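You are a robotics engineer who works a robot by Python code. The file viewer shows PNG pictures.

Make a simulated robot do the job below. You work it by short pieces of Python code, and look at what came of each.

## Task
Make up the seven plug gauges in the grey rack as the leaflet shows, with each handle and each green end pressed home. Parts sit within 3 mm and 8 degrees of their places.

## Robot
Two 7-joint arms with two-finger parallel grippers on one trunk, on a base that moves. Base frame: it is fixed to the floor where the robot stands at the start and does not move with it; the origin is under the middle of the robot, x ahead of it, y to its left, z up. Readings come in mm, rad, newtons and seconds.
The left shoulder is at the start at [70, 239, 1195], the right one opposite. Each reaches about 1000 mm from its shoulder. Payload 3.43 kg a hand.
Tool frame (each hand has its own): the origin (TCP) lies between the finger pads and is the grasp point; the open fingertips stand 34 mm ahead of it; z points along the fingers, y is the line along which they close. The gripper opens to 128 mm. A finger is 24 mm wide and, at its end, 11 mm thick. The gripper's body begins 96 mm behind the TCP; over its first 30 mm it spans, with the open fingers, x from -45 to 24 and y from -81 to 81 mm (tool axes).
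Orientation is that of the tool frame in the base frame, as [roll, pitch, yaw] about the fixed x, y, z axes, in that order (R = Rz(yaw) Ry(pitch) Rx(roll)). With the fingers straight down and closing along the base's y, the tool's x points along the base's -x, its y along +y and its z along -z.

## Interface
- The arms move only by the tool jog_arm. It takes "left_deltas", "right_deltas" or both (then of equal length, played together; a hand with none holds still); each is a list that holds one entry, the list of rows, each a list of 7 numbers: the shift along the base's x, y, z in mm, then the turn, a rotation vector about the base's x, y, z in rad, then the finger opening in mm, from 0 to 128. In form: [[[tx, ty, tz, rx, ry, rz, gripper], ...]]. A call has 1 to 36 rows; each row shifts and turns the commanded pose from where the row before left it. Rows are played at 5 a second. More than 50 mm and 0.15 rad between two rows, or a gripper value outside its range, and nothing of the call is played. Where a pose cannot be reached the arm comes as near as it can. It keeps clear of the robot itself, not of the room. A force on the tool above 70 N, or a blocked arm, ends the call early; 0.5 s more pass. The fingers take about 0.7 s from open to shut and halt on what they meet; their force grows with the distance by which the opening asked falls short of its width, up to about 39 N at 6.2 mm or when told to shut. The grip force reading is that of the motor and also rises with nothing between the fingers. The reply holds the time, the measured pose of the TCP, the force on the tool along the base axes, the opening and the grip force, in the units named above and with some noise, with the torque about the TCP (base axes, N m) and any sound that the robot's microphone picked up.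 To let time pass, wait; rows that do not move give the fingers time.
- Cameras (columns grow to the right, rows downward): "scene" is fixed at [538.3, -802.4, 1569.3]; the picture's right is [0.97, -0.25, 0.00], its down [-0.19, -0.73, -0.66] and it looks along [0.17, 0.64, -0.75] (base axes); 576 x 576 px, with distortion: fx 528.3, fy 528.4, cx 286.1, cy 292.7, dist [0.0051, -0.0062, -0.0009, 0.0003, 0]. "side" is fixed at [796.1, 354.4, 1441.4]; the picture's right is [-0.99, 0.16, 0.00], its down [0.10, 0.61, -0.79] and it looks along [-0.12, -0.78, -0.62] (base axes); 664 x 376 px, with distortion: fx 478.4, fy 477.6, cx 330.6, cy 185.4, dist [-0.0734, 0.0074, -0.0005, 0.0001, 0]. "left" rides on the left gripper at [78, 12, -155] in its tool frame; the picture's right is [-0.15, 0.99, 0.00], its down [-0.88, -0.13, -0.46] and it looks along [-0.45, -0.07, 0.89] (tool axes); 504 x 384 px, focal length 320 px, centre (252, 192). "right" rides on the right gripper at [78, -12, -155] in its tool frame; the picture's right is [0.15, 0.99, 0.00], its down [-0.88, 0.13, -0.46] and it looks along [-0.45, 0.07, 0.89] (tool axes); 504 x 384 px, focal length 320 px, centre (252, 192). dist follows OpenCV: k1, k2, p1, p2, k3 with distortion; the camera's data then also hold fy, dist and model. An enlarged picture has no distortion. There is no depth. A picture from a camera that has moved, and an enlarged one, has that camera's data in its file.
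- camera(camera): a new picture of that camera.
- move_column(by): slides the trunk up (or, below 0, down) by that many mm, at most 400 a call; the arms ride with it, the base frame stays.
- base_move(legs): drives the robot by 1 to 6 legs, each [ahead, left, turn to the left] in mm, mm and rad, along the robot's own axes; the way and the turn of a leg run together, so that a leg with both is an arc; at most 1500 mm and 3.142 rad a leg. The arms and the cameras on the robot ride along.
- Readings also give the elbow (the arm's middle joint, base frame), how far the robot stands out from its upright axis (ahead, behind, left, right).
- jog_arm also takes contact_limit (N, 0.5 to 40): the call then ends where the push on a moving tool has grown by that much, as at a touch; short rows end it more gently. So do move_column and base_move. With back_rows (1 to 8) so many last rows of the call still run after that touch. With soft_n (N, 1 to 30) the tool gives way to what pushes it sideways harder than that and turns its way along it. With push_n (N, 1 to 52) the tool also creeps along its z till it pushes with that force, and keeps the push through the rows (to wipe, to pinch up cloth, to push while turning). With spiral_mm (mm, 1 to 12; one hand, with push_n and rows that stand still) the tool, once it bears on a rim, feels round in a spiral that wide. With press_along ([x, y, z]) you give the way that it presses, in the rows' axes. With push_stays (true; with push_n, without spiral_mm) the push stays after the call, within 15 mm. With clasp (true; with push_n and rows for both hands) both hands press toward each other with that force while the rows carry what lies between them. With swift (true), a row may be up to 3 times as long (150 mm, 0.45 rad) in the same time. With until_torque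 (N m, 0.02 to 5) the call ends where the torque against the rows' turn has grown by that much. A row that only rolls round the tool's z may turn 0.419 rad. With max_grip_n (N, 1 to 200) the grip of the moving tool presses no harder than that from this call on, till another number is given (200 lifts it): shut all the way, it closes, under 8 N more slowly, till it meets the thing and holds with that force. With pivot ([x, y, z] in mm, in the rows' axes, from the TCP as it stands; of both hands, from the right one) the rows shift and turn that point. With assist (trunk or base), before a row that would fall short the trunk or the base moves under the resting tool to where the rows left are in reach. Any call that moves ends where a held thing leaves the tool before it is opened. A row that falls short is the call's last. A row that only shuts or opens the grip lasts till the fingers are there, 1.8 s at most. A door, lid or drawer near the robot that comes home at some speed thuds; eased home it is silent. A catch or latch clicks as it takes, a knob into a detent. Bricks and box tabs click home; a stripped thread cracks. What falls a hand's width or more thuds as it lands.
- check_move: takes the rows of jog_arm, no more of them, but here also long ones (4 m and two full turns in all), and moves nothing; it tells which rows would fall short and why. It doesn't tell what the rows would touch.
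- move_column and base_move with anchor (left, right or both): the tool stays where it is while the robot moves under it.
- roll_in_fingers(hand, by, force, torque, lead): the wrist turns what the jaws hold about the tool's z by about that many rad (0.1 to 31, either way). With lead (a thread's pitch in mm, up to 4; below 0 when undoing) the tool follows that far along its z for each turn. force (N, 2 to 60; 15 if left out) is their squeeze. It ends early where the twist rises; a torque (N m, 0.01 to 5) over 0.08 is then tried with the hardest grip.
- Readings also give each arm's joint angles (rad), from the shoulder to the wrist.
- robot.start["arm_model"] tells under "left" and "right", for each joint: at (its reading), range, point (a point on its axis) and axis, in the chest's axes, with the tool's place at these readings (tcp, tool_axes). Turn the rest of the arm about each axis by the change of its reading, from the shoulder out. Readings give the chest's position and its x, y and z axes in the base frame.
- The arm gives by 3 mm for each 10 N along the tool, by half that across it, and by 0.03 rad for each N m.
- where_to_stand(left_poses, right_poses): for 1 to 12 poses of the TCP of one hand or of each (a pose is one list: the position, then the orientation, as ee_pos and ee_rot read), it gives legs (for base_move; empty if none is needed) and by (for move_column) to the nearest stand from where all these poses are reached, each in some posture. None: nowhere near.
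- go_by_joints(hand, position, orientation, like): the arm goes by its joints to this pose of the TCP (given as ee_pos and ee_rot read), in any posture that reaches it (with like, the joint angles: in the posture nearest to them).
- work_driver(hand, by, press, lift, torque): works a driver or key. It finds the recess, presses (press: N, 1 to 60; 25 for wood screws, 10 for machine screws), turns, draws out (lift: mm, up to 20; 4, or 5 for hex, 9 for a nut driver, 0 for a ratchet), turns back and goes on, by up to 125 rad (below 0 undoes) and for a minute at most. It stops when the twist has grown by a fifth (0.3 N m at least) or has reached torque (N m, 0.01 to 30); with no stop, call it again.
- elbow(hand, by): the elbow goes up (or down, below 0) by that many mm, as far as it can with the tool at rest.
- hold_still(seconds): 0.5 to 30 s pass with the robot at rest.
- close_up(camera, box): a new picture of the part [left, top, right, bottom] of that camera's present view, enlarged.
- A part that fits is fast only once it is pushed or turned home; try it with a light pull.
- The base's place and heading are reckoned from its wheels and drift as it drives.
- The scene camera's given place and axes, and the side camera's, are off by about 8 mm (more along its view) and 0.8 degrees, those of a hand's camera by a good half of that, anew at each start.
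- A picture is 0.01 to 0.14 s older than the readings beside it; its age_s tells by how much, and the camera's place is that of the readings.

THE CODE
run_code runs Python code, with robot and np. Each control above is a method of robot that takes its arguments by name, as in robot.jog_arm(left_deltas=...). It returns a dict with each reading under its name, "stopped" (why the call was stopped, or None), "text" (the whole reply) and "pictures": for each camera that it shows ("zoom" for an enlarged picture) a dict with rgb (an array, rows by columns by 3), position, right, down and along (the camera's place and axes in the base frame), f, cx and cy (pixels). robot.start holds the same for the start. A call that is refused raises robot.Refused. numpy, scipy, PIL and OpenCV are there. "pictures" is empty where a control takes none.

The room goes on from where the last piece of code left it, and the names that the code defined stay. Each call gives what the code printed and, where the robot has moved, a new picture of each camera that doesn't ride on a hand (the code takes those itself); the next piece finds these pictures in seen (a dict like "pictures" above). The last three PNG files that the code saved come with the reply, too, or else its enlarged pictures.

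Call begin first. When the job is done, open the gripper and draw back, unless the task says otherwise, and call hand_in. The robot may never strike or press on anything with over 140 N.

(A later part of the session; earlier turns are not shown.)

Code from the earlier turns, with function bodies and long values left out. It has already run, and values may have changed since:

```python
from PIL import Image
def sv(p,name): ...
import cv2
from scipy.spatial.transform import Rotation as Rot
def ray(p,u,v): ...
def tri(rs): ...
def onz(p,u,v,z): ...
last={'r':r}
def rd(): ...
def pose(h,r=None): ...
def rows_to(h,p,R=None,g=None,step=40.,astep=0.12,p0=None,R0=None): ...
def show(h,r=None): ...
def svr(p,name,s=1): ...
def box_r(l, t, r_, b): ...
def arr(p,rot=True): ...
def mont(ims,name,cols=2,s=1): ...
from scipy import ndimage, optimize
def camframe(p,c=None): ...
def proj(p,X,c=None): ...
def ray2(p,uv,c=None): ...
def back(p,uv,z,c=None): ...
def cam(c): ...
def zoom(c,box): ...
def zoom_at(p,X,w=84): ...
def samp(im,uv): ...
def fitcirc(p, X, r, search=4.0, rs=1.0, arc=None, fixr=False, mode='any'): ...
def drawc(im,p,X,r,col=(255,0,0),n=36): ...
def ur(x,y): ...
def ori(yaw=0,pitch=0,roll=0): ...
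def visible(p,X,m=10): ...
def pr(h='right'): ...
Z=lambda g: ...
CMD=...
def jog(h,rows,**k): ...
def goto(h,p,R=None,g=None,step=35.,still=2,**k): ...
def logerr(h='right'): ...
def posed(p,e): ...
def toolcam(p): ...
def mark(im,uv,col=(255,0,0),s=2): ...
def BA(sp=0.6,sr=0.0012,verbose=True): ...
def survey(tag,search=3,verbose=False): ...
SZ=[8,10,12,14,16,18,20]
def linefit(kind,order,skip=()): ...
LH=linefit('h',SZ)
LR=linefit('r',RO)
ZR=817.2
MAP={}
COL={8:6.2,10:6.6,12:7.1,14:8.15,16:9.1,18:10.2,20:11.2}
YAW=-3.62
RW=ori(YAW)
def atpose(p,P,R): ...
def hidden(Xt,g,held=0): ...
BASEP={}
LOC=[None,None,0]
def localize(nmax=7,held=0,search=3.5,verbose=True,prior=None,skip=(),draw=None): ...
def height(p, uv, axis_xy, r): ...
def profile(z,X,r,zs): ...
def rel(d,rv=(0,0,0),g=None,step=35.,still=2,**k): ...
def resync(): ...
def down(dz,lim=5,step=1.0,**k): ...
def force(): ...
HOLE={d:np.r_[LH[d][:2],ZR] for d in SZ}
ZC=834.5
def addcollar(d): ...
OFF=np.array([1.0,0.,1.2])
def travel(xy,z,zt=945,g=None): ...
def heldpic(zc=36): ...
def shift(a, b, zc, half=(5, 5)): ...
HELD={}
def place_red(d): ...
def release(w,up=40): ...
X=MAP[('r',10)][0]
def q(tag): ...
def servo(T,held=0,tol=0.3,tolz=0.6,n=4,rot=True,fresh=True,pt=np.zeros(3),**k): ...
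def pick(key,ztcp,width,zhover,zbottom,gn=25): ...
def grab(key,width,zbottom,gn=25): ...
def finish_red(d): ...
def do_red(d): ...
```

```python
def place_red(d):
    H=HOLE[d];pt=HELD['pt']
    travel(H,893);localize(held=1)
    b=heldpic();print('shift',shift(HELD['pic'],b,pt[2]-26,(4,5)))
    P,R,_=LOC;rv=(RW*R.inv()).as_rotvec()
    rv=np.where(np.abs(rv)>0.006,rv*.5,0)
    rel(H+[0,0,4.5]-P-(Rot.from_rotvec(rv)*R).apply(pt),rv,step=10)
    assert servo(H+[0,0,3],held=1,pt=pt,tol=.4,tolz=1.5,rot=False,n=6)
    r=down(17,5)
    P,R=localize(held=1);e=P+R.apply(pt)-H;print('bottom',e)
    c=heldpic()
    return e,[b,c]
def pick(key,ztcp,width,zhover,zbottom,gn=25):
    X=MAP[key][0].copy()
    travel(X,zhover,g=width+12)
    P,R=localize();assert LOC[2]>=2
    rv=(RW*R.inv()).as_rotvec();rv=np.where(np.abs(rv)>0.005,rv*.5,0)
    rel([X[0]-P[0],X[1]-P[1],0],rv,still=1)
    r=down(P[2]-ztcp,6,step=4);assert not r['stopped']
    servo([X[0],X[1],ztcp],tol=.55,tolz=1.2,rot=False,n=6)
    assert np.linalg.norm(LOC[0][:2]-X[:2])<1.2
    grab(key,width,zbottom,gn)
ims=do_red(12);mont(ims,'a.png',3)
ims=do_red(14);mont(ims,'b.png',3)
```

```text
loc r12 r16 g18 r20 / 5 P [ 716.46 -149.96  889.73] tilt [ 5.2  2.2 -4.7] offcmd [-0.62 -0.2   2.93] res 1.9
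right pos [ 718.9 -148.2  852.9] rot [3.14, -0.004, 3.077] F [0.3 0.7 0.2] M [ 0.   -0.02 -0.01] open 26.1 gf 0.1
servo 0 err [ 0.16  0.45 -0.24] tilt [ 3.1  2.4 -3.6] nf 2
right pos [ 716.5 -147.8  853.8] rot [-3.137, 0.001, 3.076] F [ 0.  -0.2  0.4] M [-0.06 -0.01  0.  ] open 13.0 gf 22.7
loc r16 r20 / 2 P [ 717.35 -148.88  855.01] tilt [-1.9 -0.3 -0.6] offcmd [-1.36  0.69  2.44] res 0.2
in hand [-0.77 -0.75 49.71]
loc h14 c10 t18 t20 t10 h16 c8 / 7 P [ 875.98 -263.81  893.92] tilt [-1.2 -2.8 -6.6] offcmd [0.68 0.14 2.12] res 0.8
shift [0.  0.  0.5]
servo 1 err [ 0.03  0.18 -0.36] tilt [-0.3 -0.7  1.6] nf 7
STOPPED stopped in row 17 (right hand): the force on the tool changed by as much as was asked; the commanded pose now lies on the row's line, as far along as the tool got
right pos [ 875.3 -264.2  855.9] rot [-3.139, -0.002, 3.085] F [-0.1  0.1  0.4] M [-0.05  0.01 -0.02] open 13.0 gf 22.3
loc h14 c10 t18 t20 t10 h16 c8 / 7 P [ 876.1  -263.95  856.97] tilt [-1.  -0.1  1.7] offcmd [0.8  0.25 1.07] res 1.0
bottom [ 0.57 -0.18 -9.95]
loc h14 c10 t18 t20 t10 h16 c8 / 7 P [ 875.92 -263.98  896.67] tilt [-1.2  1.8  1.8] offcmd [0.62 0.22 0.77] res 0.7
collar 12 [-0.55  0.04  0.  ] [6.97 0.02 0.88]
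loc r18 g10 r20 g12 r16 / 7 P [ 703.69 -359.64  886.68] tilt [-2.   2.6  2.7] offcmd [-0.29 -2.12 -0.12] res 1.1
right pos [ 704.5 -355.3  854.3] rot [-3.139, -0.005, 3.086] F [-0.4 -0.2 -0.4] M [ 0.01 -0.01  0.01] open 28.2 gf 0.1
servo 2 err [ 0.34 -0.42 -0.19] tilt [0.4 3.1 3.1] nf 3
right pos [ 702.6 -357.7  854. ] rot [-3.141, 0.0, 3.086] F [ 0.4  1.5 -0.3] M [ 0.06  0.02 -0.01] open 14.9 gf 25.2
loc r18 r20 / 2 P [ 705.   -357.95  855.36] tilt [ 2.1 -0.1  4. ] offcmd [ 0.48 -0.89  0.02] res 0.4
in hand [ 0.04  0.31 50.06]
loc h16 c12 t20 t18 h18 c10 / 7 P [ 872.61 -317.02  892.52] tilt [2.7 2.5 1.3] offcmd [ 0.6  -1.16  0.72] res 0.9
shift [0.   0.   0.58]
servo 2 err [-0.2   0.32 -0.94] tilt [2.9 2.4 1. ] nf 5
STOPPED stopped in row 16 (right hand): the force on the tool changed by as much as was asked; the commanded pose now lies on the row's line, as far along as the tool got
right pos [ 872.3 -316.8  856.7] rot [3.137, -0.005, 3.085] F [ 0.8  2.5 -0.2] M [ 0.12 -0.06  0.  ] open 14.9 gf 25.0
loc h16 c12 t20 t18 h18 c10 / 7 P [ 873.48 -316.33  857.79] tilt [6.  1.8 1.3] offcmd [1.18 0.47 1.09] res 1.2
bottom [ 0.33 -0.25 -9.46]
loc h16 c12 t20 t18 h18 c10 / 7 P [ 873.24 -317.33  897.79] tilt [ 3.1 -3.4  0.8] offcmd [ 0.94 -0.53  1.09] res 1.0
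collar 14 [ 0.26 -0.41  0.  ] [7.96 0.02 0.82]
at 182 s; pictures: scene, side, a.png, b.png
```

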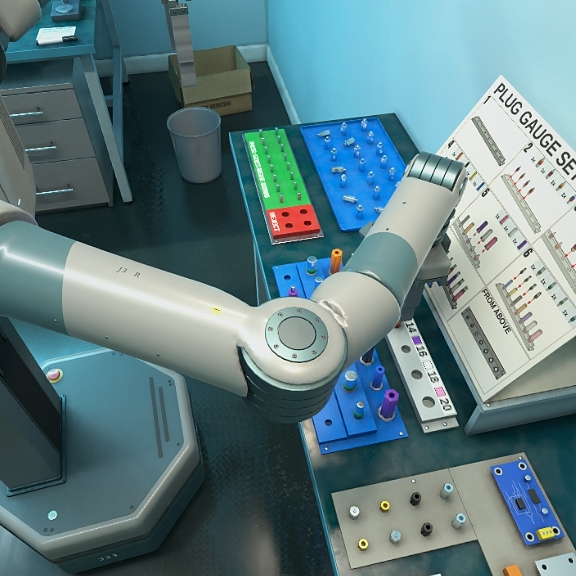

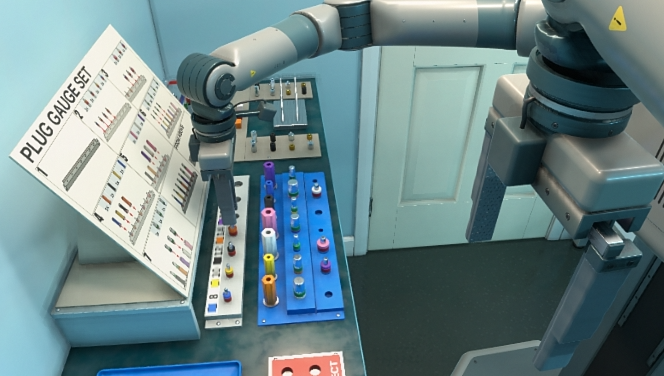

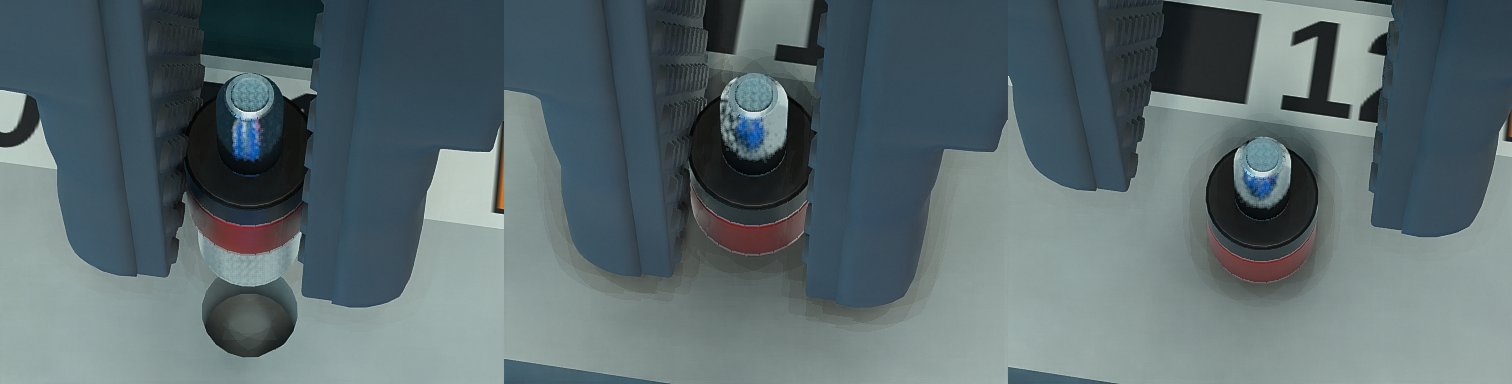

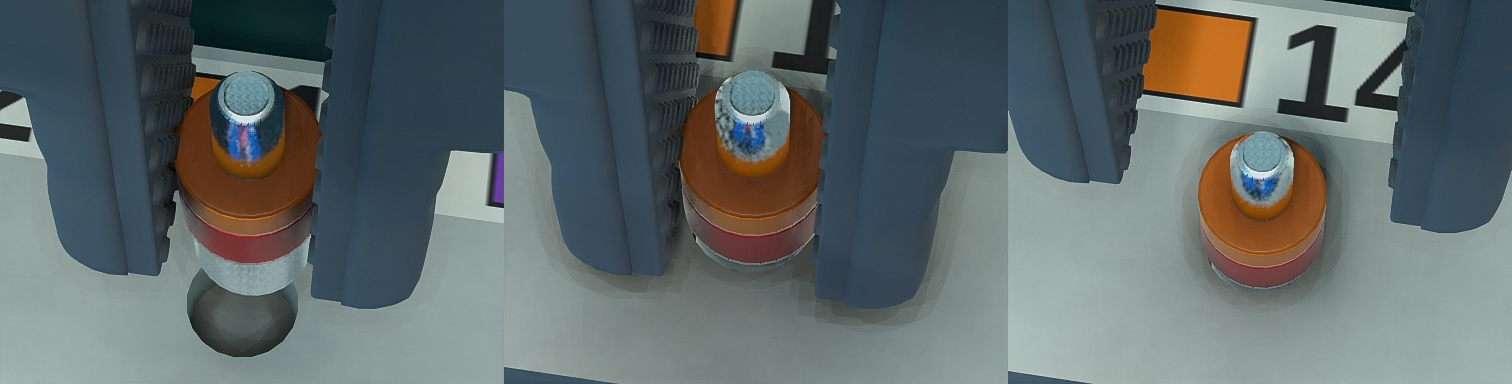

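```python
COL={d:max(6.5,d/2+1) for d in SZ}
for d in (16,18,20):MAP[('r',d)][1]=COL[d]+.03
travel([712,-280],935,g=128)
P,R=localize(nmax=10)
p=atpose(BASEP['right'],P,R);ims=[]
for d in (8,14,12,10):
    X=np.r_[LR[d][:2],815.];z=atpose(zoom_at(p,X),P,R)
    for h in (814,815,816):
        X[2]=h;o=fitcirc(z,X,d/2+.5,search=1.5,rs=.6,mode='dark');print(d,h,o[0]-X,np.round(o[1:],2))
    ims.append(drawc(arr(z,0).copy(),z,*o[:2])[::-1,::-1])
mont(ims,'a.png',2)
```

```text
loc r20 g8 g16 g14 r18 / 7 P [ 713.07 -279.81  936.02] tilt [3.6 1.5 2.5] offcmd [2.07 0.19 2.22] res 0.6
8 814 [-0.27  0.04  0.  ] [4.73 0.02 1.  ]
8 815 [-0.54  0.11  0.  ] [4.71 0.02 1.  ]
8 816 [-0.8   0.17  0.  ] [4.69 0.02 1.  ]
14 814 [-0.23  0.24  0.  ] [7.69 0.02 1.  ]
14 815 [-0.49  0.48  0.  ] [7.66 0.02 1.  ]
14 816 [-0.74  0.73  0.  ] [7.64 0.02 1.  ]
12 814 [-0.41 -0.32  0.  ] [6.71 0.02 1.  ]
12 815 [-0.71 -0.8   0.  ] [6.69 0.02 1.  ]
12 816 [-1.01 -1.28  0.  ] [6.66 0.02 1.  ]
10 814 [-0.14  0.74  0.  ] [5.71 0.02 1.  ]
10 815 [-0.37  1.34  0.  ] [5.69 0.02 1.  ]
10 816 [-0.61  1.95  0.  ] [5.67 0.02 1.  ]
at 186 s; pictures: scene, side, a.png
```

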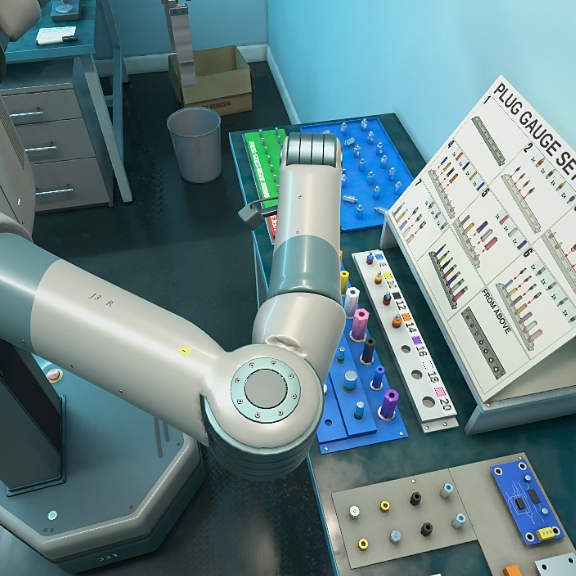

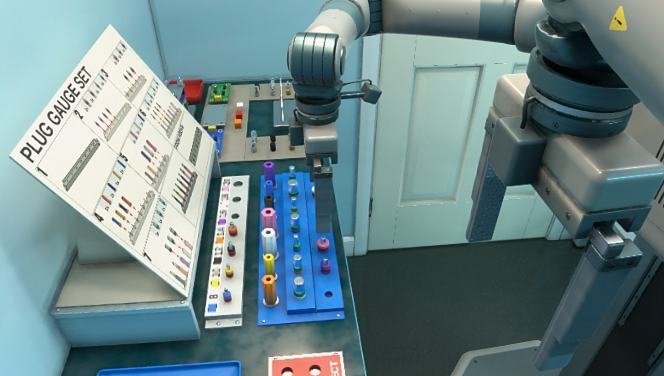

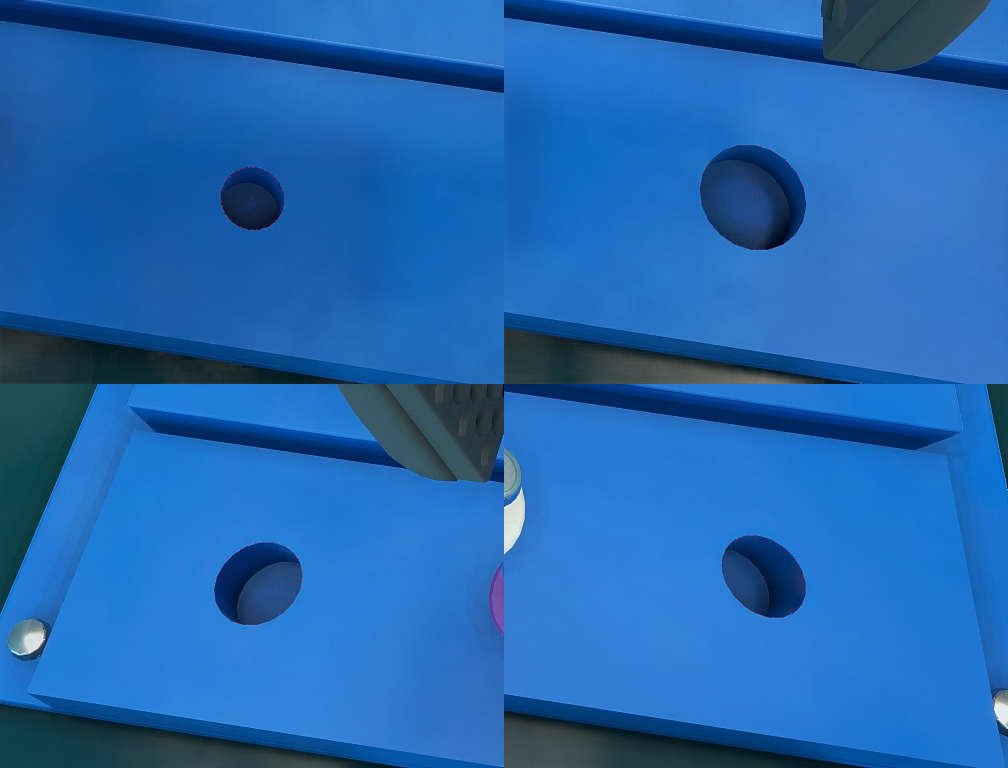

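```python
def addpocket(d): MAP[('p',d)]=[np.r_[LR[d][:2],813.0],d/2+.72,'dark']
for d in (8,10,12,14):addpocket(d)
def do_red(d):
    pick(('r',d),855.5,max(13,d+2),888,805.3);addpocket(d);return finish_red(d)
ims=do_red(16);mont(ims,'a.png',3)
```

```text
loc p12 r20 g14 p8 g16 p14 / 7 P [ 714.95 -201.05  889.75] tilt [-0.1  4.3  0.8] offcmd [1.22 0.84 2.95] res 0.7
right pos [ 712.8 -203.1  852. ] rot [-3.138, -0.007, 3.085] F [-0.6  0.  -0.7] M [ 0.03 -0.01 -0.04] open 30.6 gf 0.1
FEW FEATURES
right pos [ 712.6 -202.8  852.3] rot [3.141, -0.006, 3.084] F [-0.4  1.1  0.9] M [ 0.03 -0.02  0.03] open 17.3 gf 22.4
loc p12 r20 p8 / 3 P [ 714.6  -202.29  853.73] tilt [1.5 3.4 1.4] offcmd [1.09 0.44 1.18] res 0.6
in hand [-0.28  0.34 48.43]
loc h18 c14 t20 h20 c12 / 7 P [ 870.23 -368.16  893.55] tilt [1.1 4.8 0.9] offcmd [ 1.51 -0.39  1.75] res 0.7
shift [0.   0.   0.66]
servo 5 err [ 0.6  -0.46 -0.24] tilt [1.5 4.9 0.9] nf 5
STOPPED stopped in row 7 (right hand): the force on the tool changed by as much as was asked; the commanded pose now lies on the row's line, as far along as the tool got
right pos [ 868.7 -367.2  863.4] rot [3.141, -0.007, 3.083] F [-0.5  0.2  0.6] M [-0.05  0.01 -0.02] open 17.3 gf 22.4
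loc h18 c14 t20 h20 / 7 P [ 870.39 -367.53  865.93] tilt [1.5 5.5 0.6] offcmd [ 1.69 -0.33  2.53] res 1.0
bottom [0.67 0.22 0.31]
Traceback (most recent call last):
  File "code34", line 6, in <module>
    ims=do_red(16);mont(ims,'a.png',3)
  File "code34", line 5, in do_red
    pick(('r',d),855.5,max(13,d+2),888,805.3);addpocket(d);return finish_red(d)
                                                                  ~~~~~~~~~~^^^
  File "code31", line 37, in finish_red
    assert e[2]<-8,'not in'
           ^^^^^^^
AssertionError: not in
at 208 s; pictures: scene, side, 861_zoom.png, 862_zoom.png, 863_zoom.png
```

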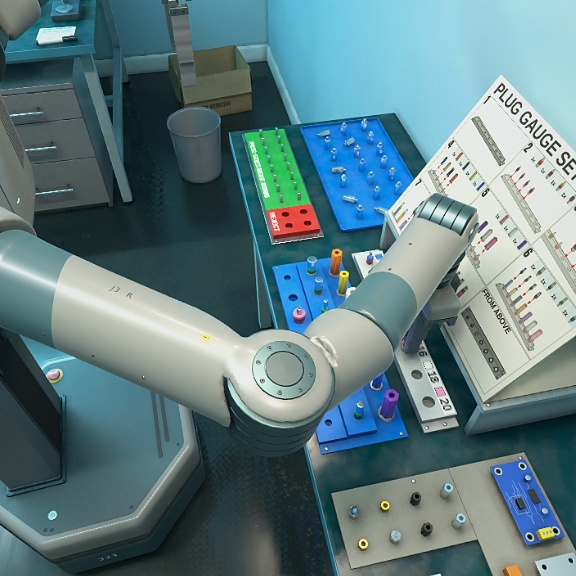

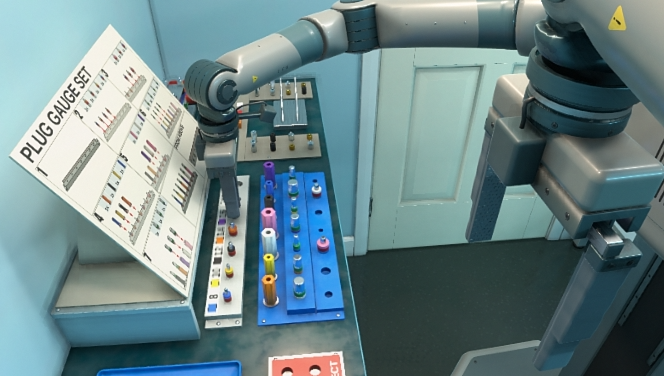

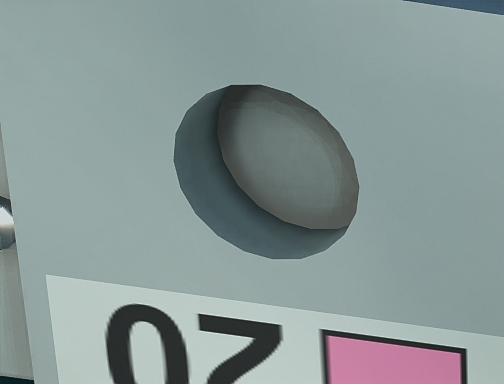

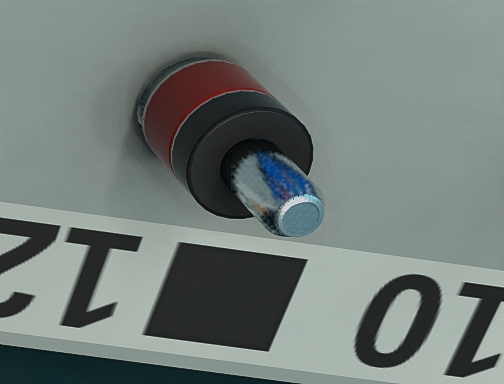

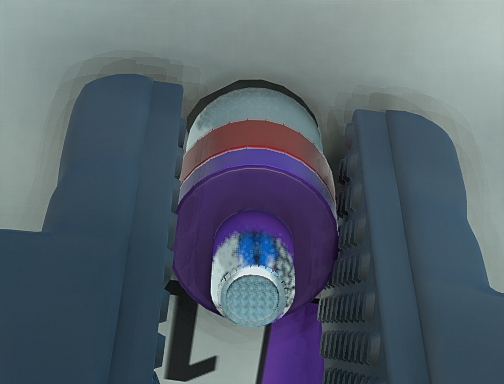

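```python
def insert(T,pt,depth,need,lim=5,tries=4,tol=.35):
    # T: mouth of the hole; pt: the tool-frame point that goes there
    for i in range(tries):
        servo(T+[0,0,1.3],held=1,pt=pt,tol=tol,tolz=1.0,rot=False,n=7)
        r=down(depth+5,lim)
        P,R=localize(held=1,verbose=False);e=P+R.apply(pt)-T;print('at',e,'nf',LOC[2])
        if e[2]<-need:return e
        rel([0,0,1.0-e[2]])
    return e
d=16
rel([-.6,-.2,.8])
e=insert(HOLE[d],HELD['pt'],10,8);c=heldpic()
assert e[2]<-8
release(18);del MAP[('h',d)];localize();z=addcollar(d);mont([arr(c),arr(z)],'a.png')
```

```text
servo 3 err [-0.05  0.33 -0.24] tilt [1.3 4.6 0.6] nf 5
STOPPED stopped in row 15 (right hand): the force on the tool changed by as much as was asked; the commanded pose now lies on the row's line, as far along as the tool got
right pos [ 867.5 -366.7  854.2] rot [-3.14, -0.008, 3.085] F [-0.5 -0.3  1.5] M [-0.04  0.   -0.01] open 17.3 gf 22.3
at [-0.44  0.16 -9.9 ] nf 5
loc h18 t20 h20 c12 t18 / 7 P [ 869.54 -367.98  895.11] tilt [-0.2  5.5  0.1] offcmd [ 2.04 -1.28  0.91] res 1.0
collar 16 [-0.65  0.22  0.  ] [8.95 0.02 0.79]
at 218 s; pictures: scene, side, a.png
```

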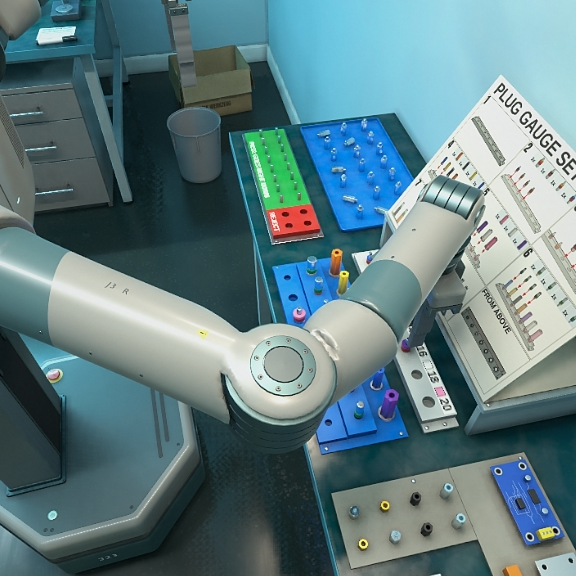

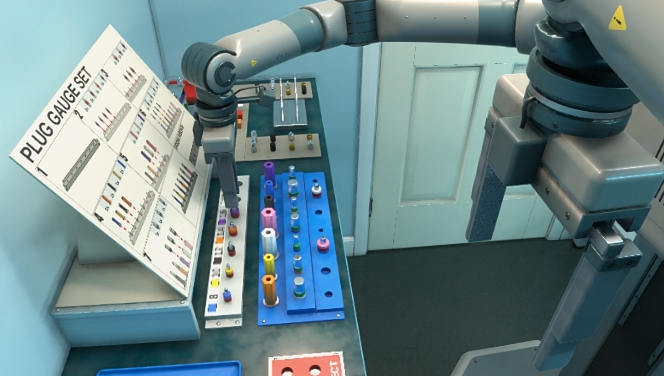

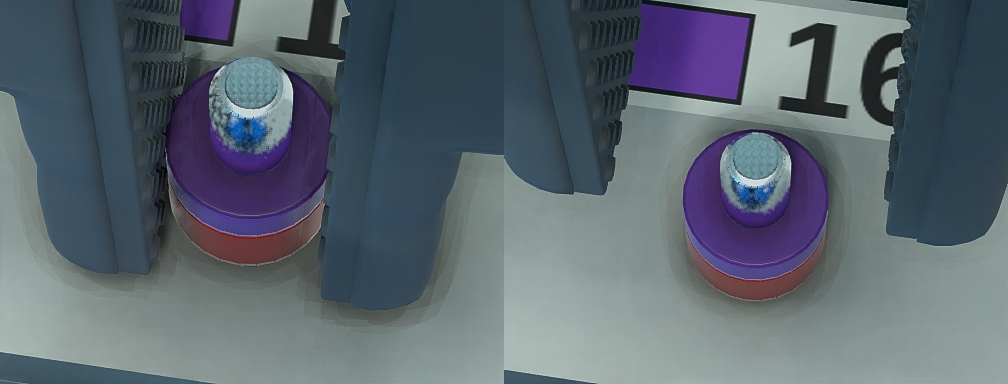

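```python
def place_red(d):
    H=HOLE[d];pt=HELD['pt']
    travel(H,893);localize(held=1)
    b=heldpic();print('shift',shift(HELD['pic'],b,pt[2]-26,(4,5)))
    P,R,_=LOC;rv=(RW*R.inv()).as_rotvec()
    rv=np.where(np.abs(rv)>0.005,rv*.5,0)
    rel(H+[0,0,4.5]-P-(Rot.from_rotvec(rv)*R).apply(pt),rv,step=10)
    e=insert(H,pt,10,8)
    return e,[b,heldpic()]
def hidden(Xt,g,held=0):
    o=np.array([78,-12,-163.]);s=np.linspace(0,1,120)[:,None];Q=o+s*(Xt-o)
    ay=np.abs(Q[:,1]);lo=(g/2-.5) if not held else -1
    th=np.where(Q[:,2]>8,11,19)
    return bool(np.any((np.abs(Q[:,0])<12.5)&(ay>lo)&(ay<g/2+th)&(Q[:,2]<34.5)&(Q[:,2]>-100)) or np.any((Q[:,2]<-94)&(Q[:,0]<26)))
ims=do_red(18);mont(ims,'a.png',3)
ims=do_red(20);mont(ims,'b.png',3)
```

```text
loc r18 p10 p14 g20 p8 g16 r20 / 7 P [ 701.49 -411.39  889.62] tilt [-0.3  0.5  0.6] offcmd [ 0.75 -1.97  2.82] res 0.9
right pos [ 700.2 -407.7  853.2] rot [3.14, -0.001, 3.085] F [-0.8  0.5  0.7] M [0.01 0.01 0.  ] open 32.0 gf 0.1
servo 3 err [-0.23 -0.08  0.77] tilt [1.7 0.5 1. ] nf 3
right pos [ 700.4 -409.   855.4] rot [3.14, -0.005, 3.085] F [-0.1  1.2  0.3] M [-0.01 -0.02  0.  ] open 19.1 gf 23.0
loc p14 p10 p8 / 3 P [ 701.67 -409.52  856.25] tilt [3.4 2.8 1. ] offcmd [ 0.96 -1.17  1.81] res 0.5
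in hand [-0.22 -0.06 50.95]
loc h20 c16 c14 t20 / 7 P [ 866.04 -420.76  892.82] tilt [4.4 3.3 1.2] offcmd [ 0.6  -1.08  1.02] res 1.1
shift [0.  0.  0.7]
servo 1 err [ 0.15 -0.1   0.55] tilt [3.  3.  0.8] nf 4
STOPPED stopped in row 16 (right hand): the force on the tool changed by as much as was asked; the commanded pose now lies on the row's line, as far along as the tool got
right pos [ 866.4 -419.   857.1] rot [3.14, -0.007, 3.085] F [-0.7 -0.9  0.3] M [-0.02  0.07 -0.02] open 19.1 gf 22.8
at [ 0.34 -0.2  -9.6 ] nf 3
loc h20 c16 c14 t20 / 7 P [ 867.26 -419.95  898.03] tilt [4.1 3.7 0.2] offcmd [ 0.86 -0.95  0.93] res 1.3
collar 18 [-1.23 -0.38  0.  ] [9.84 0.06 0.64]
loc r20 p8 p16 g8 p14 p12 g10 / 7 P [ 710.91 -253.87  885.73] tilt [1.7 3.  0.4] offcmd [ 0.45 -0.12 -1.07] res 0.8
right pos [ 711.3 -255.6  856.5] rot [3.141, -0.006, 3.084] F [-0.5 -0.9 -0.4] M [ 0.01 -0.02  0.03] open 34.2 gf 0.1
servo 1 err [ 0.5   0.01 -0.1 ] tilt [1.9 2.9 0.2] nf 4
right pos [ 710.3 -253.6  855.2] rot [-3.141, -0.007, 3.085] F [-0.6  0.5 -0.2] M [-0.02  0.   -0.01] open 21.5 gf 22.6
loc p16 p8 p12 p14 / 4 P [ 711.91 -253.36  855.42] tilt [1.3 4.1 0.1] offcmd [ 1.09 -1.06  0.83] res 0.4
in hand [ 0.21 -0.46 50.12]
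loc c16 c14 / 5 P [ 862.14 -473.12  892.72] tilt [3.1 1.6 2.7] offcmd [-0.01 -1.52  0.92] res 1.1
shift [0.   0.   0.65]
servo 4 err [ 0.25 -0.02 -0.35] tilt [1.7 2.2 1.5] nf 3
STOPPED stopped in row 16 (right hand): the force on the tool changed by as much as was asked; the commanded pose now lies on the row's line, as far along as the tool got
right pos [ 862.  -472.3  856.2] rot [3.141, -0.005, 3.083] F [-0.1  0.3  0.8] M [ 0.01  0.03 -0.03] open 21.5 gf 22.1
at [ 0.97 -0.   -9.72] nf 1
loc c16 c14 / 5 P [ 864.65 -471.89  897.08] tilt [4.7 4.4 3. ] offcmd [2.65 0.41 0.88] res 1.2
collar 20 [0.65 0.04 0.  ] [10.95  0.03  0.76]
at 271 s; pictures: scene, side, a.png, b.png
```

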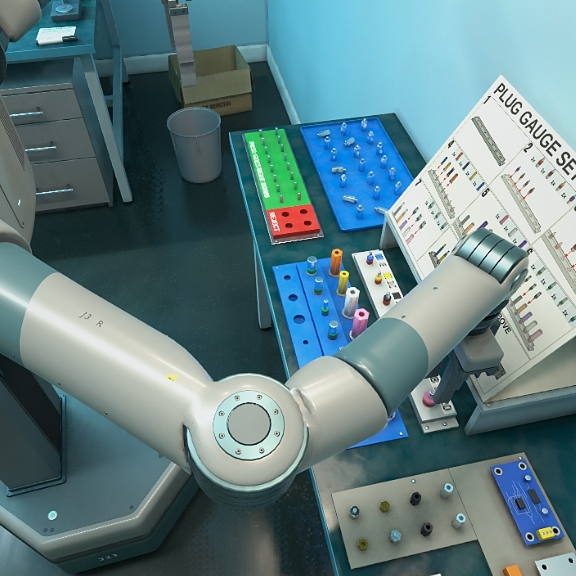

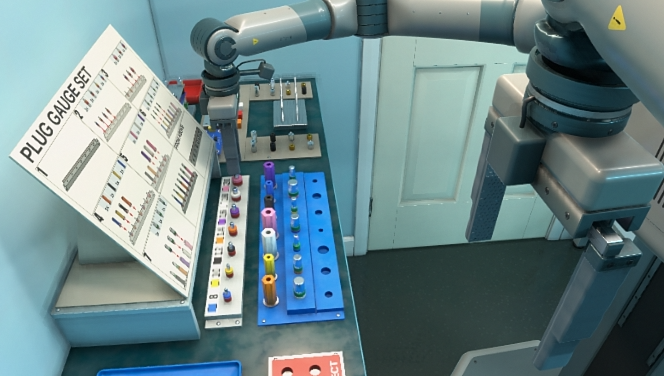

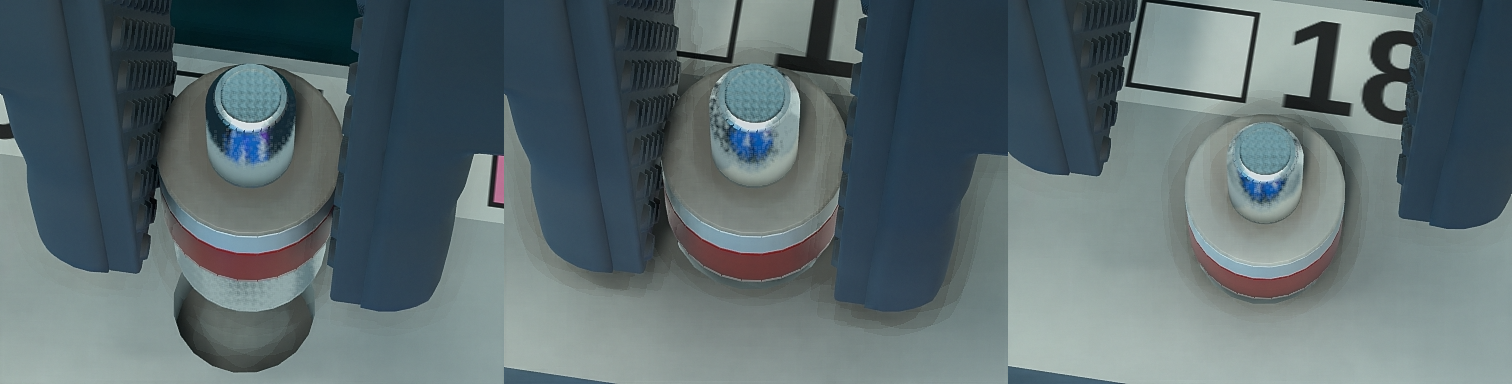

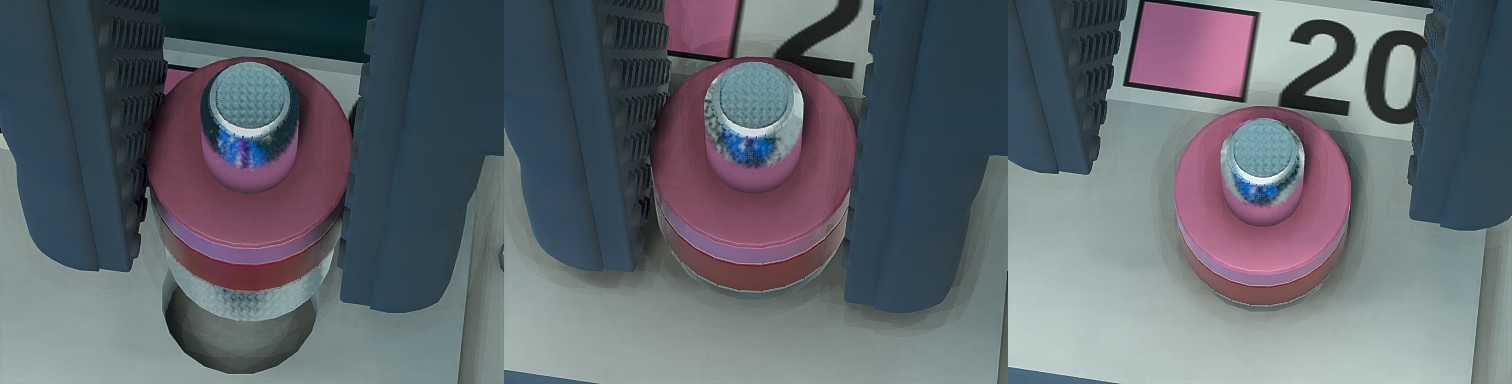

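```python
for d in SZ: MAP.pop(('c',d),None)
ex=Rot.from_euler('z',YAW,degrees=True).apply([1,0,0]);ey=Rot.from_euler('z',YAW,degrees=True).apply([0,1,0])
def patch(z,X,hx,hy,st=.1):
    a=np.arange(-hx,hx+1e-6,st);b=np.arange(-hy,hy+1e-6,st)
    G=X+a[:,None,None]*ex+b[None,:,None]*ey
    return samp(np.asarray(z['rgb'],float),proj(z,G)).astype(np.float32)
SV=[]
for y,x in((-215,820),(-315,815),(-420,808)):
    travel([x,y],965,g=128);P,R=localize(nmax=16);p=atpose(BASEP['right'],P,R);v={}
    for d in SZ:
        X=np.r_[HOLE[d][:2],834.]
        if visible(p,X+ex*8,16): v[d]=atpose(zoom_at(p,X+ex*6+[0,0,-6]),P,R)
    SV.append(v);print(list(v))
SH={8:1.62,10:2.0,12:2.4,14:2.9,16:3.3,18:3.7,20:4.1}
for d in SZ:
    for nm,h,r_ in(('collar',834.,COL[d]-.03),('shank',847.,SH[d])):
        rs=[];rr=[]
        for v in SV:
            if d in v:
                o=fitcirc(v[d],np.r_[HOLE[d][:2],h],r_,search=1.2,rs=.1 if nm=='collar' else .3)
                if o[3]>.6: rs.append(ray2(v[d],proj(v[d],o[0])));rr.append(round(o[1],2))
        if len(rs)>1:X,e=tri(rs);print(d,nm,X-np.r_[HOLE[d][:2],0],np.round(e,2),rr)
        elif rs: o,dd=rs[0];print(d,nm,'one',o+dd*(h-o[2])/dd[2]-np.r_[HOLE[d][:2],0],rr)
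ims=[np.clip(patch(SV[1][d],HOLE[d]+ex*19,14,26,.1),0,255).astype(np.uint8)[::-1,::-1] for d in SV[1]]
mont(ims,'a.png',3)
```

```text
loc t14 t20 g8 g18 / 9 P [ 820.92 -213.61  965.88] tilt [2.6 2.4 0. ] offcmd [1.92 1.39 2.08] res 0.8
[8, 10, 12, 18]
loc t20 t12 t18 t10 g8 g14 t16 t14 g18 p12 / 14 P [ 814.29 -315.01  965.69] tilt [ 1.5  2.5 -0.9] offcmd [ 0.29 -0.01  1.89] res 0.7
[12, 14, 16]
loc t16 g20 t20 g10 g16 t18 g8 p20 / 11 P [ 809.36 -419.07  963.9 ] tilt [ 1.   4.5 -1.5] offcmd [2.36 0.93 0.1 ] res 1.2
[8, 10, 16, 18, 20]
8 collar [  0.49   0.43 833.66] [0.09 0.09] [6.47, 6.5]
8 shank [  0.38   0.37 846.66] [0.08 0.08] [1.7, 1.73]
10 collar [  0.41  -0.27 833.69] [0.07 0.07] [6.53, 6.53]
10 shank [  0.15  -0.52 847.05] [0.08 0.08] [2.21, 2.13]
12 collar [ -0.27   0.06 833.8 ] [0. 0.] [7.0, 7.0]
12 shank [ -0.49   0.06 847.25] [0.03 0.03] [2.44, 2.5]
14 collar one [  0.38  -0.43 834.  ] [8.01]
14 shank one [  0.37  -0.28 847.  ] [2.92]
16 collar [ -0.57   0.26 834.33] [0.08 0.08] [8.91, 8.91]
16 shank [ -0.72   0.24 847.31] [0.08 0.08] [3.26, 3.27]
18 collar [  0.62  -0.15 833.48] [0.11 0.11] [9.99, 9.94]
18 shank [  0.65  -0.23 846.49] [0.01 0.01] [3.72, 3.68]
20 collar one [  0.38   0.07 834.  ] [10.96]
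20 shank one [  0.5    0.27 847.  ] [4.19]
at 280 s; pictures: scene, side, a.png
```

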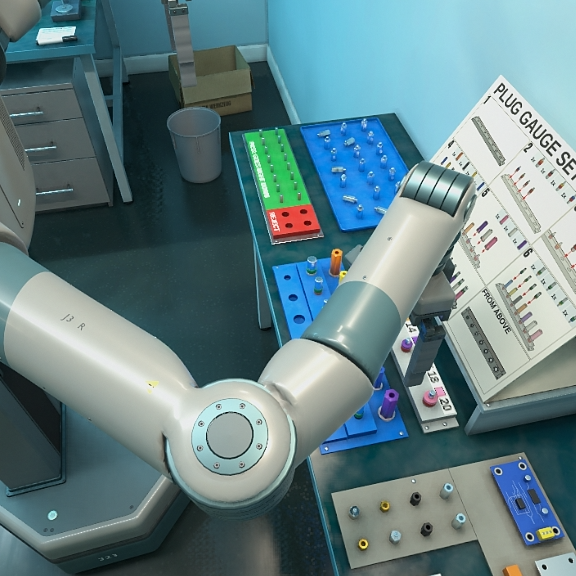

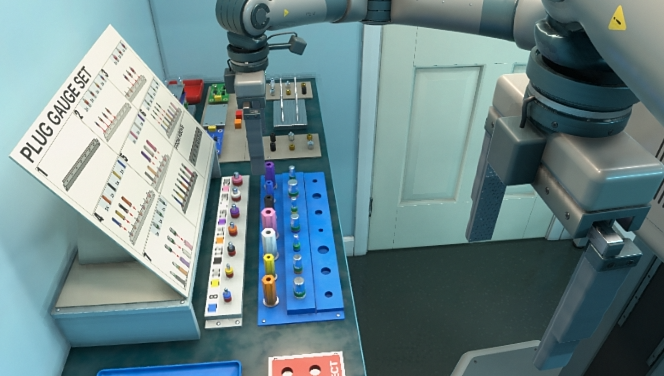

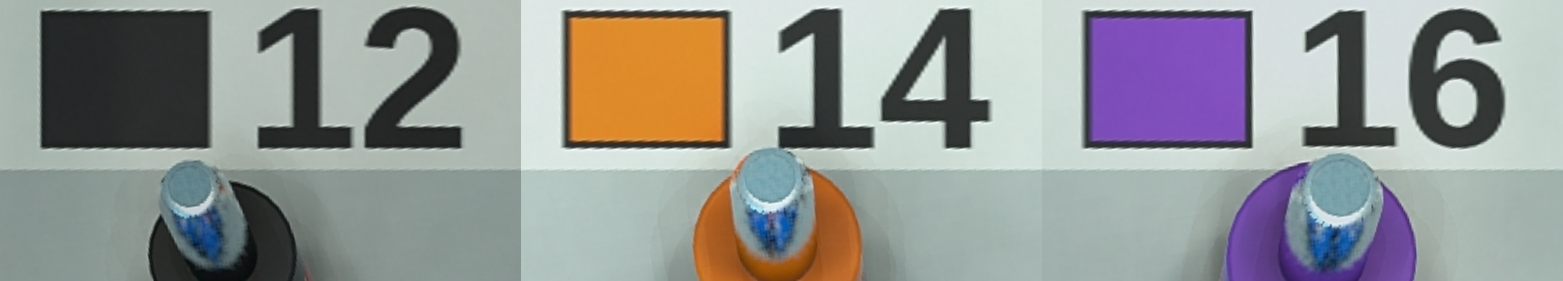

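```python
ZC=833.8
def fitsq(z,X,search=2.):
    X=np.array(X,float);hx,hy=6.85,8.5;m=search+.8
    T=patch(z,X,hx+m,hy+m).sum(-1);T=ndimage.gaussian_filter(T,1.2);T/=np.percentile(T,95)
    a=np.arange(T.shape[0])*.1-hx-m;b=np.arange(T.shape[1])*.1-hy-m
    ga=np.median(np.gradient(T,axis=0)[:,np.abs(b)<hy-search-.5],1);gb=np.median(np.gradient(T,axis=1)[np.abs(a)<hx-search-.5],0)
    out=[];ok=True
    for g,c,h in((ga,a,hx),(gb,b,hy)):
        s=np.arange(-search,search+.001,.02)
        lo=np.interp(s-h,c,-g);hi=np.interp(s+h,c,g);k=(np.minimum(lo,hi)+.3*(lo+hi)).argmax()
        out.append(s[k]);ok&=min(lo[k],hi[k])>0.04 and 0<k<len(s)-1
    return X+ex*out[0]+ey*out[1],8.5,0.02,1.0 if ok else 0.
for d in SZ:
    X0=HOLE[d]+ex*25.05+ey*13.4
    o=[fitsq(v[d],X0) for v in SV if d in v];print(d,[(np.round(a[0]-X0,2)[:2].tolist(),a[3]) for a in o])
    MAP[('L',d)]=[X0,8.5,'sq']
    cs=[fitcirc(v[d],np.r_[HOLE[d][:2],ZC],COL[d]-.03,search=1.2,rs=.1) for v in SV if d in v];cs=[c_ for c_ in cs if c_[3]>.6]
    MAP[('c',d)]=[np.mean([c_[0] for c_ in cs],0),COL[d]-.02,'any']
_fc=fitcirc
def fitfeat(z,X,r,search,m):
    return fitsq(z,X,min(search,3)) if m=='sq' else fitcirc(z,X,r,search=search,rs=.15,mode=m)
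def localize(nmax=8,held=0,search=3.5,verbose=True,prior=None,skip=(),draw=None):
    h='right'
    if prior is None:
        a,Ra=pose(h)
        if np.linalg.norm(a-CMD[h][0])>6: P,R=a,Ra
        else: P=.7*a+.3*CMD[h][0];R=Rot.from_rotvec(.6*(Ra*CMD[h][1].inv()).as_rotvec())*CMD[h][1]
        P=P+[1.0,0,1.2]
    else:P,R=prior
    p=atpose(BASEP[h],P,R);g=last['r']['right_opening'];C=[]
    for k,(X,r,m) in MAP.items():
        if k in skip:continue
        u,v=proj(p,X)
        if not(35<u<470 and 28<v<250):continue
        if any(hidden(R.inv().apply(X+np.array(e)*r-P),g,held) for e in([1,0,0],[-1,0,0],[0,1,0],[0,-1,0])):continue
        o=camframe(p)[0];s=np.linspace(0,1,150)[:,None];Q=o+s*(X-o)
        if any(np.any((np.linalg.norm(Q[:,:2]-B[:2],axis=1)<rb+r*.8)&(Q[:,2]<B[2])) for kb,(B,rb) in OCC.items() if np.linalg.norm(B[:2]-X[:2])>3):continue
        C.append((np.linalg.norm(X[:2]-P[:2])+{'h':0,'t':0,'r':15,'g':30}.get(k[0],10),k))
    C.sort();ZS=[(k,zoom_at(p,MAP[k][0])) for _,k in C[:nmax]]
    P2,R2=P,R
    for it,se in enumerate((search,0.8)):
        ob=[];ims=[]
        for k,z0 in ZS:
            X,r,m=MAP[k];z=atpose(z0,P2,R2);o=fitfeat(z,X,r,se,m)
            good=o[3]>(0.85 if m=='dark' else 0.72) and o[2]<0.09 and abs(o[1]-r)<0.3
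            if good: ob.append((k,z,proj(z,o[0]),X,0.5 if k[0] in'htLp' else 1.0))
            if draw and it: ims.append(drawc(arr(z,0).copy(),z,o[0],o[1],(255,0,0) if good else (255,255,0))[::-1,::-1])
        def f(e):
            P2=P+e[:3];R2=Rot.from_rotvec(e[3:]/1000)*R
            return np.r_[np.concatenate([(proj(atpose(z,P2,R2),X)-uv)/s for k,z,uv,X,s in ob]) if ob else [],e[:3]/1.5,e[3:]/2.5]
        s=optimize.least_squares(f,np.zeros(6),loss='soft_l1',f_scale=2);e=s.x
        P2=P+e[:3];R2=Rot.from_rotvec(e[3:]/1000)*R
    if verbose:print('loc',' '.join(k[0]+str(k[1]) for k,*_ in ob),'/',len(ZS),'P',P2,'tilt',np.round((R2*RW.inv()).as_rotvec()*1000,1),'offcmd',P2-CMD[h][0],'res',np.round(np.abs(s.fun[:-6]).max(),1) if ob else None)
    if draw and ims:mont(ims,draw,3,.6)
    LOC[:]=[P2,R2,len(ob)]
    return P2,R2
OCC={}
for d in SZ:
    OCC[('t',d)]=(MAP[('t',d)][0].copy(),d/2+3.5);OCC[('g',d)]=(MAP[('g',d)][0].copy(),d/2)
X=MAP[('t',8)][0]
travel([X[0]-30,X[1]+10],925,g=128);P,R=localize(nmax=12,draw='b.png')
p=atpose(BASEP['right'],P,R);ims=[]
for d in (8,12,16,20):
    X=MAP[('t',d)][0];z=atpose(zoom_at(p,X-[0,0,28],110),P,R);im=arr(z,0).copy()
    for h in (807,808,809,810):
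        o=fitcirc(z,[X[0],X[1],h],d/2+5.5,search=1.5,rs=1.5,arc=(100,260));print(d,h,o[0]-[X[0],X[1],0],np.round(o[1:],2))
    ims.append(drawc(im,z,*o[:2])[::-1,::-1])
mont(ims,'a.png',2,1.4)
```

```text
8 [([0.06, 0.3], 1.0), ([-0.22, -0.29], 1.0)]
10 [([0.04, 0.3], 1.0), ([-0.21, -0.19], 1.0)]
12 [([0.09, 0.09], 1.0), ([0.05, 0.1], 1.0)]
14 [([0.06, 0.08], 1.0)]
16 [([0.05, 0.1], 1.0), ([-0.19, 0.11], 1.0)]
18 [([0.13, 0.49], 1.0), ([-0.19, 0.13], 1.0)]
20 [([-0.19, 0.21], 1.0)]
loc t16 p18 p14 g12 p10 c18 c16 p8 / 12 P [ 768.26 -403.83  924.86] tilt [ 1.7  4.  -0.6] offcmd [1.81 1.47 1.06] res 6.7
8 807 [  0.47  -0.12 807.  ] [10.13  0.02  1.  ]
8 808 [  0.08  -0.1  808.  ] [10.1   0.02  1.  ]
8 809 [ -0.31  -0.08 809.  ] [10.07  0.02  1.  ]
8 810 [ -0.7   -0.07 810.  ] [10.03  0.02  1.  ]
12 807 [  0.55   0.15 807.  ] [11.9   0.02  1.  ]
12 808 [  0.15  -0.02 808.  ] [11.86  0.02  1.  ]
12 809 [ -0.25  -0.19 809.  ] [11.82  0.02  1.  ]
12 810 [ -0.65  -0.35 810.  ] [11.78  0.02  1.  ]
16 807 [  0.4   -0.24 807.  ] [13.58  0.02  1.  ]
16 808 [  0.02  -0.04 808.  ] [13.53  0.02  1.  ]
16 809 [ -0.36   0.16 809.  ] [13.49  0.02  1.  ]
16 810 [ -0.75   0.36 810.  ] [13.44  0.02  1.  ]
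20 807 [  0.43   0.48 807.  ] [15.38  0.04  0.84]
20 808 [  0.04   0.13 808.  ] [15.35  0.04  0.84]
20 809 [ -0.46  -0.25 809.  ] [15.23  0.02  0.84]
20 810 [ -0.81  -0.58 810.  ] [15.23  0.04  0.84]
at 282 s; pictures: scene, side, b.png, a.png
```

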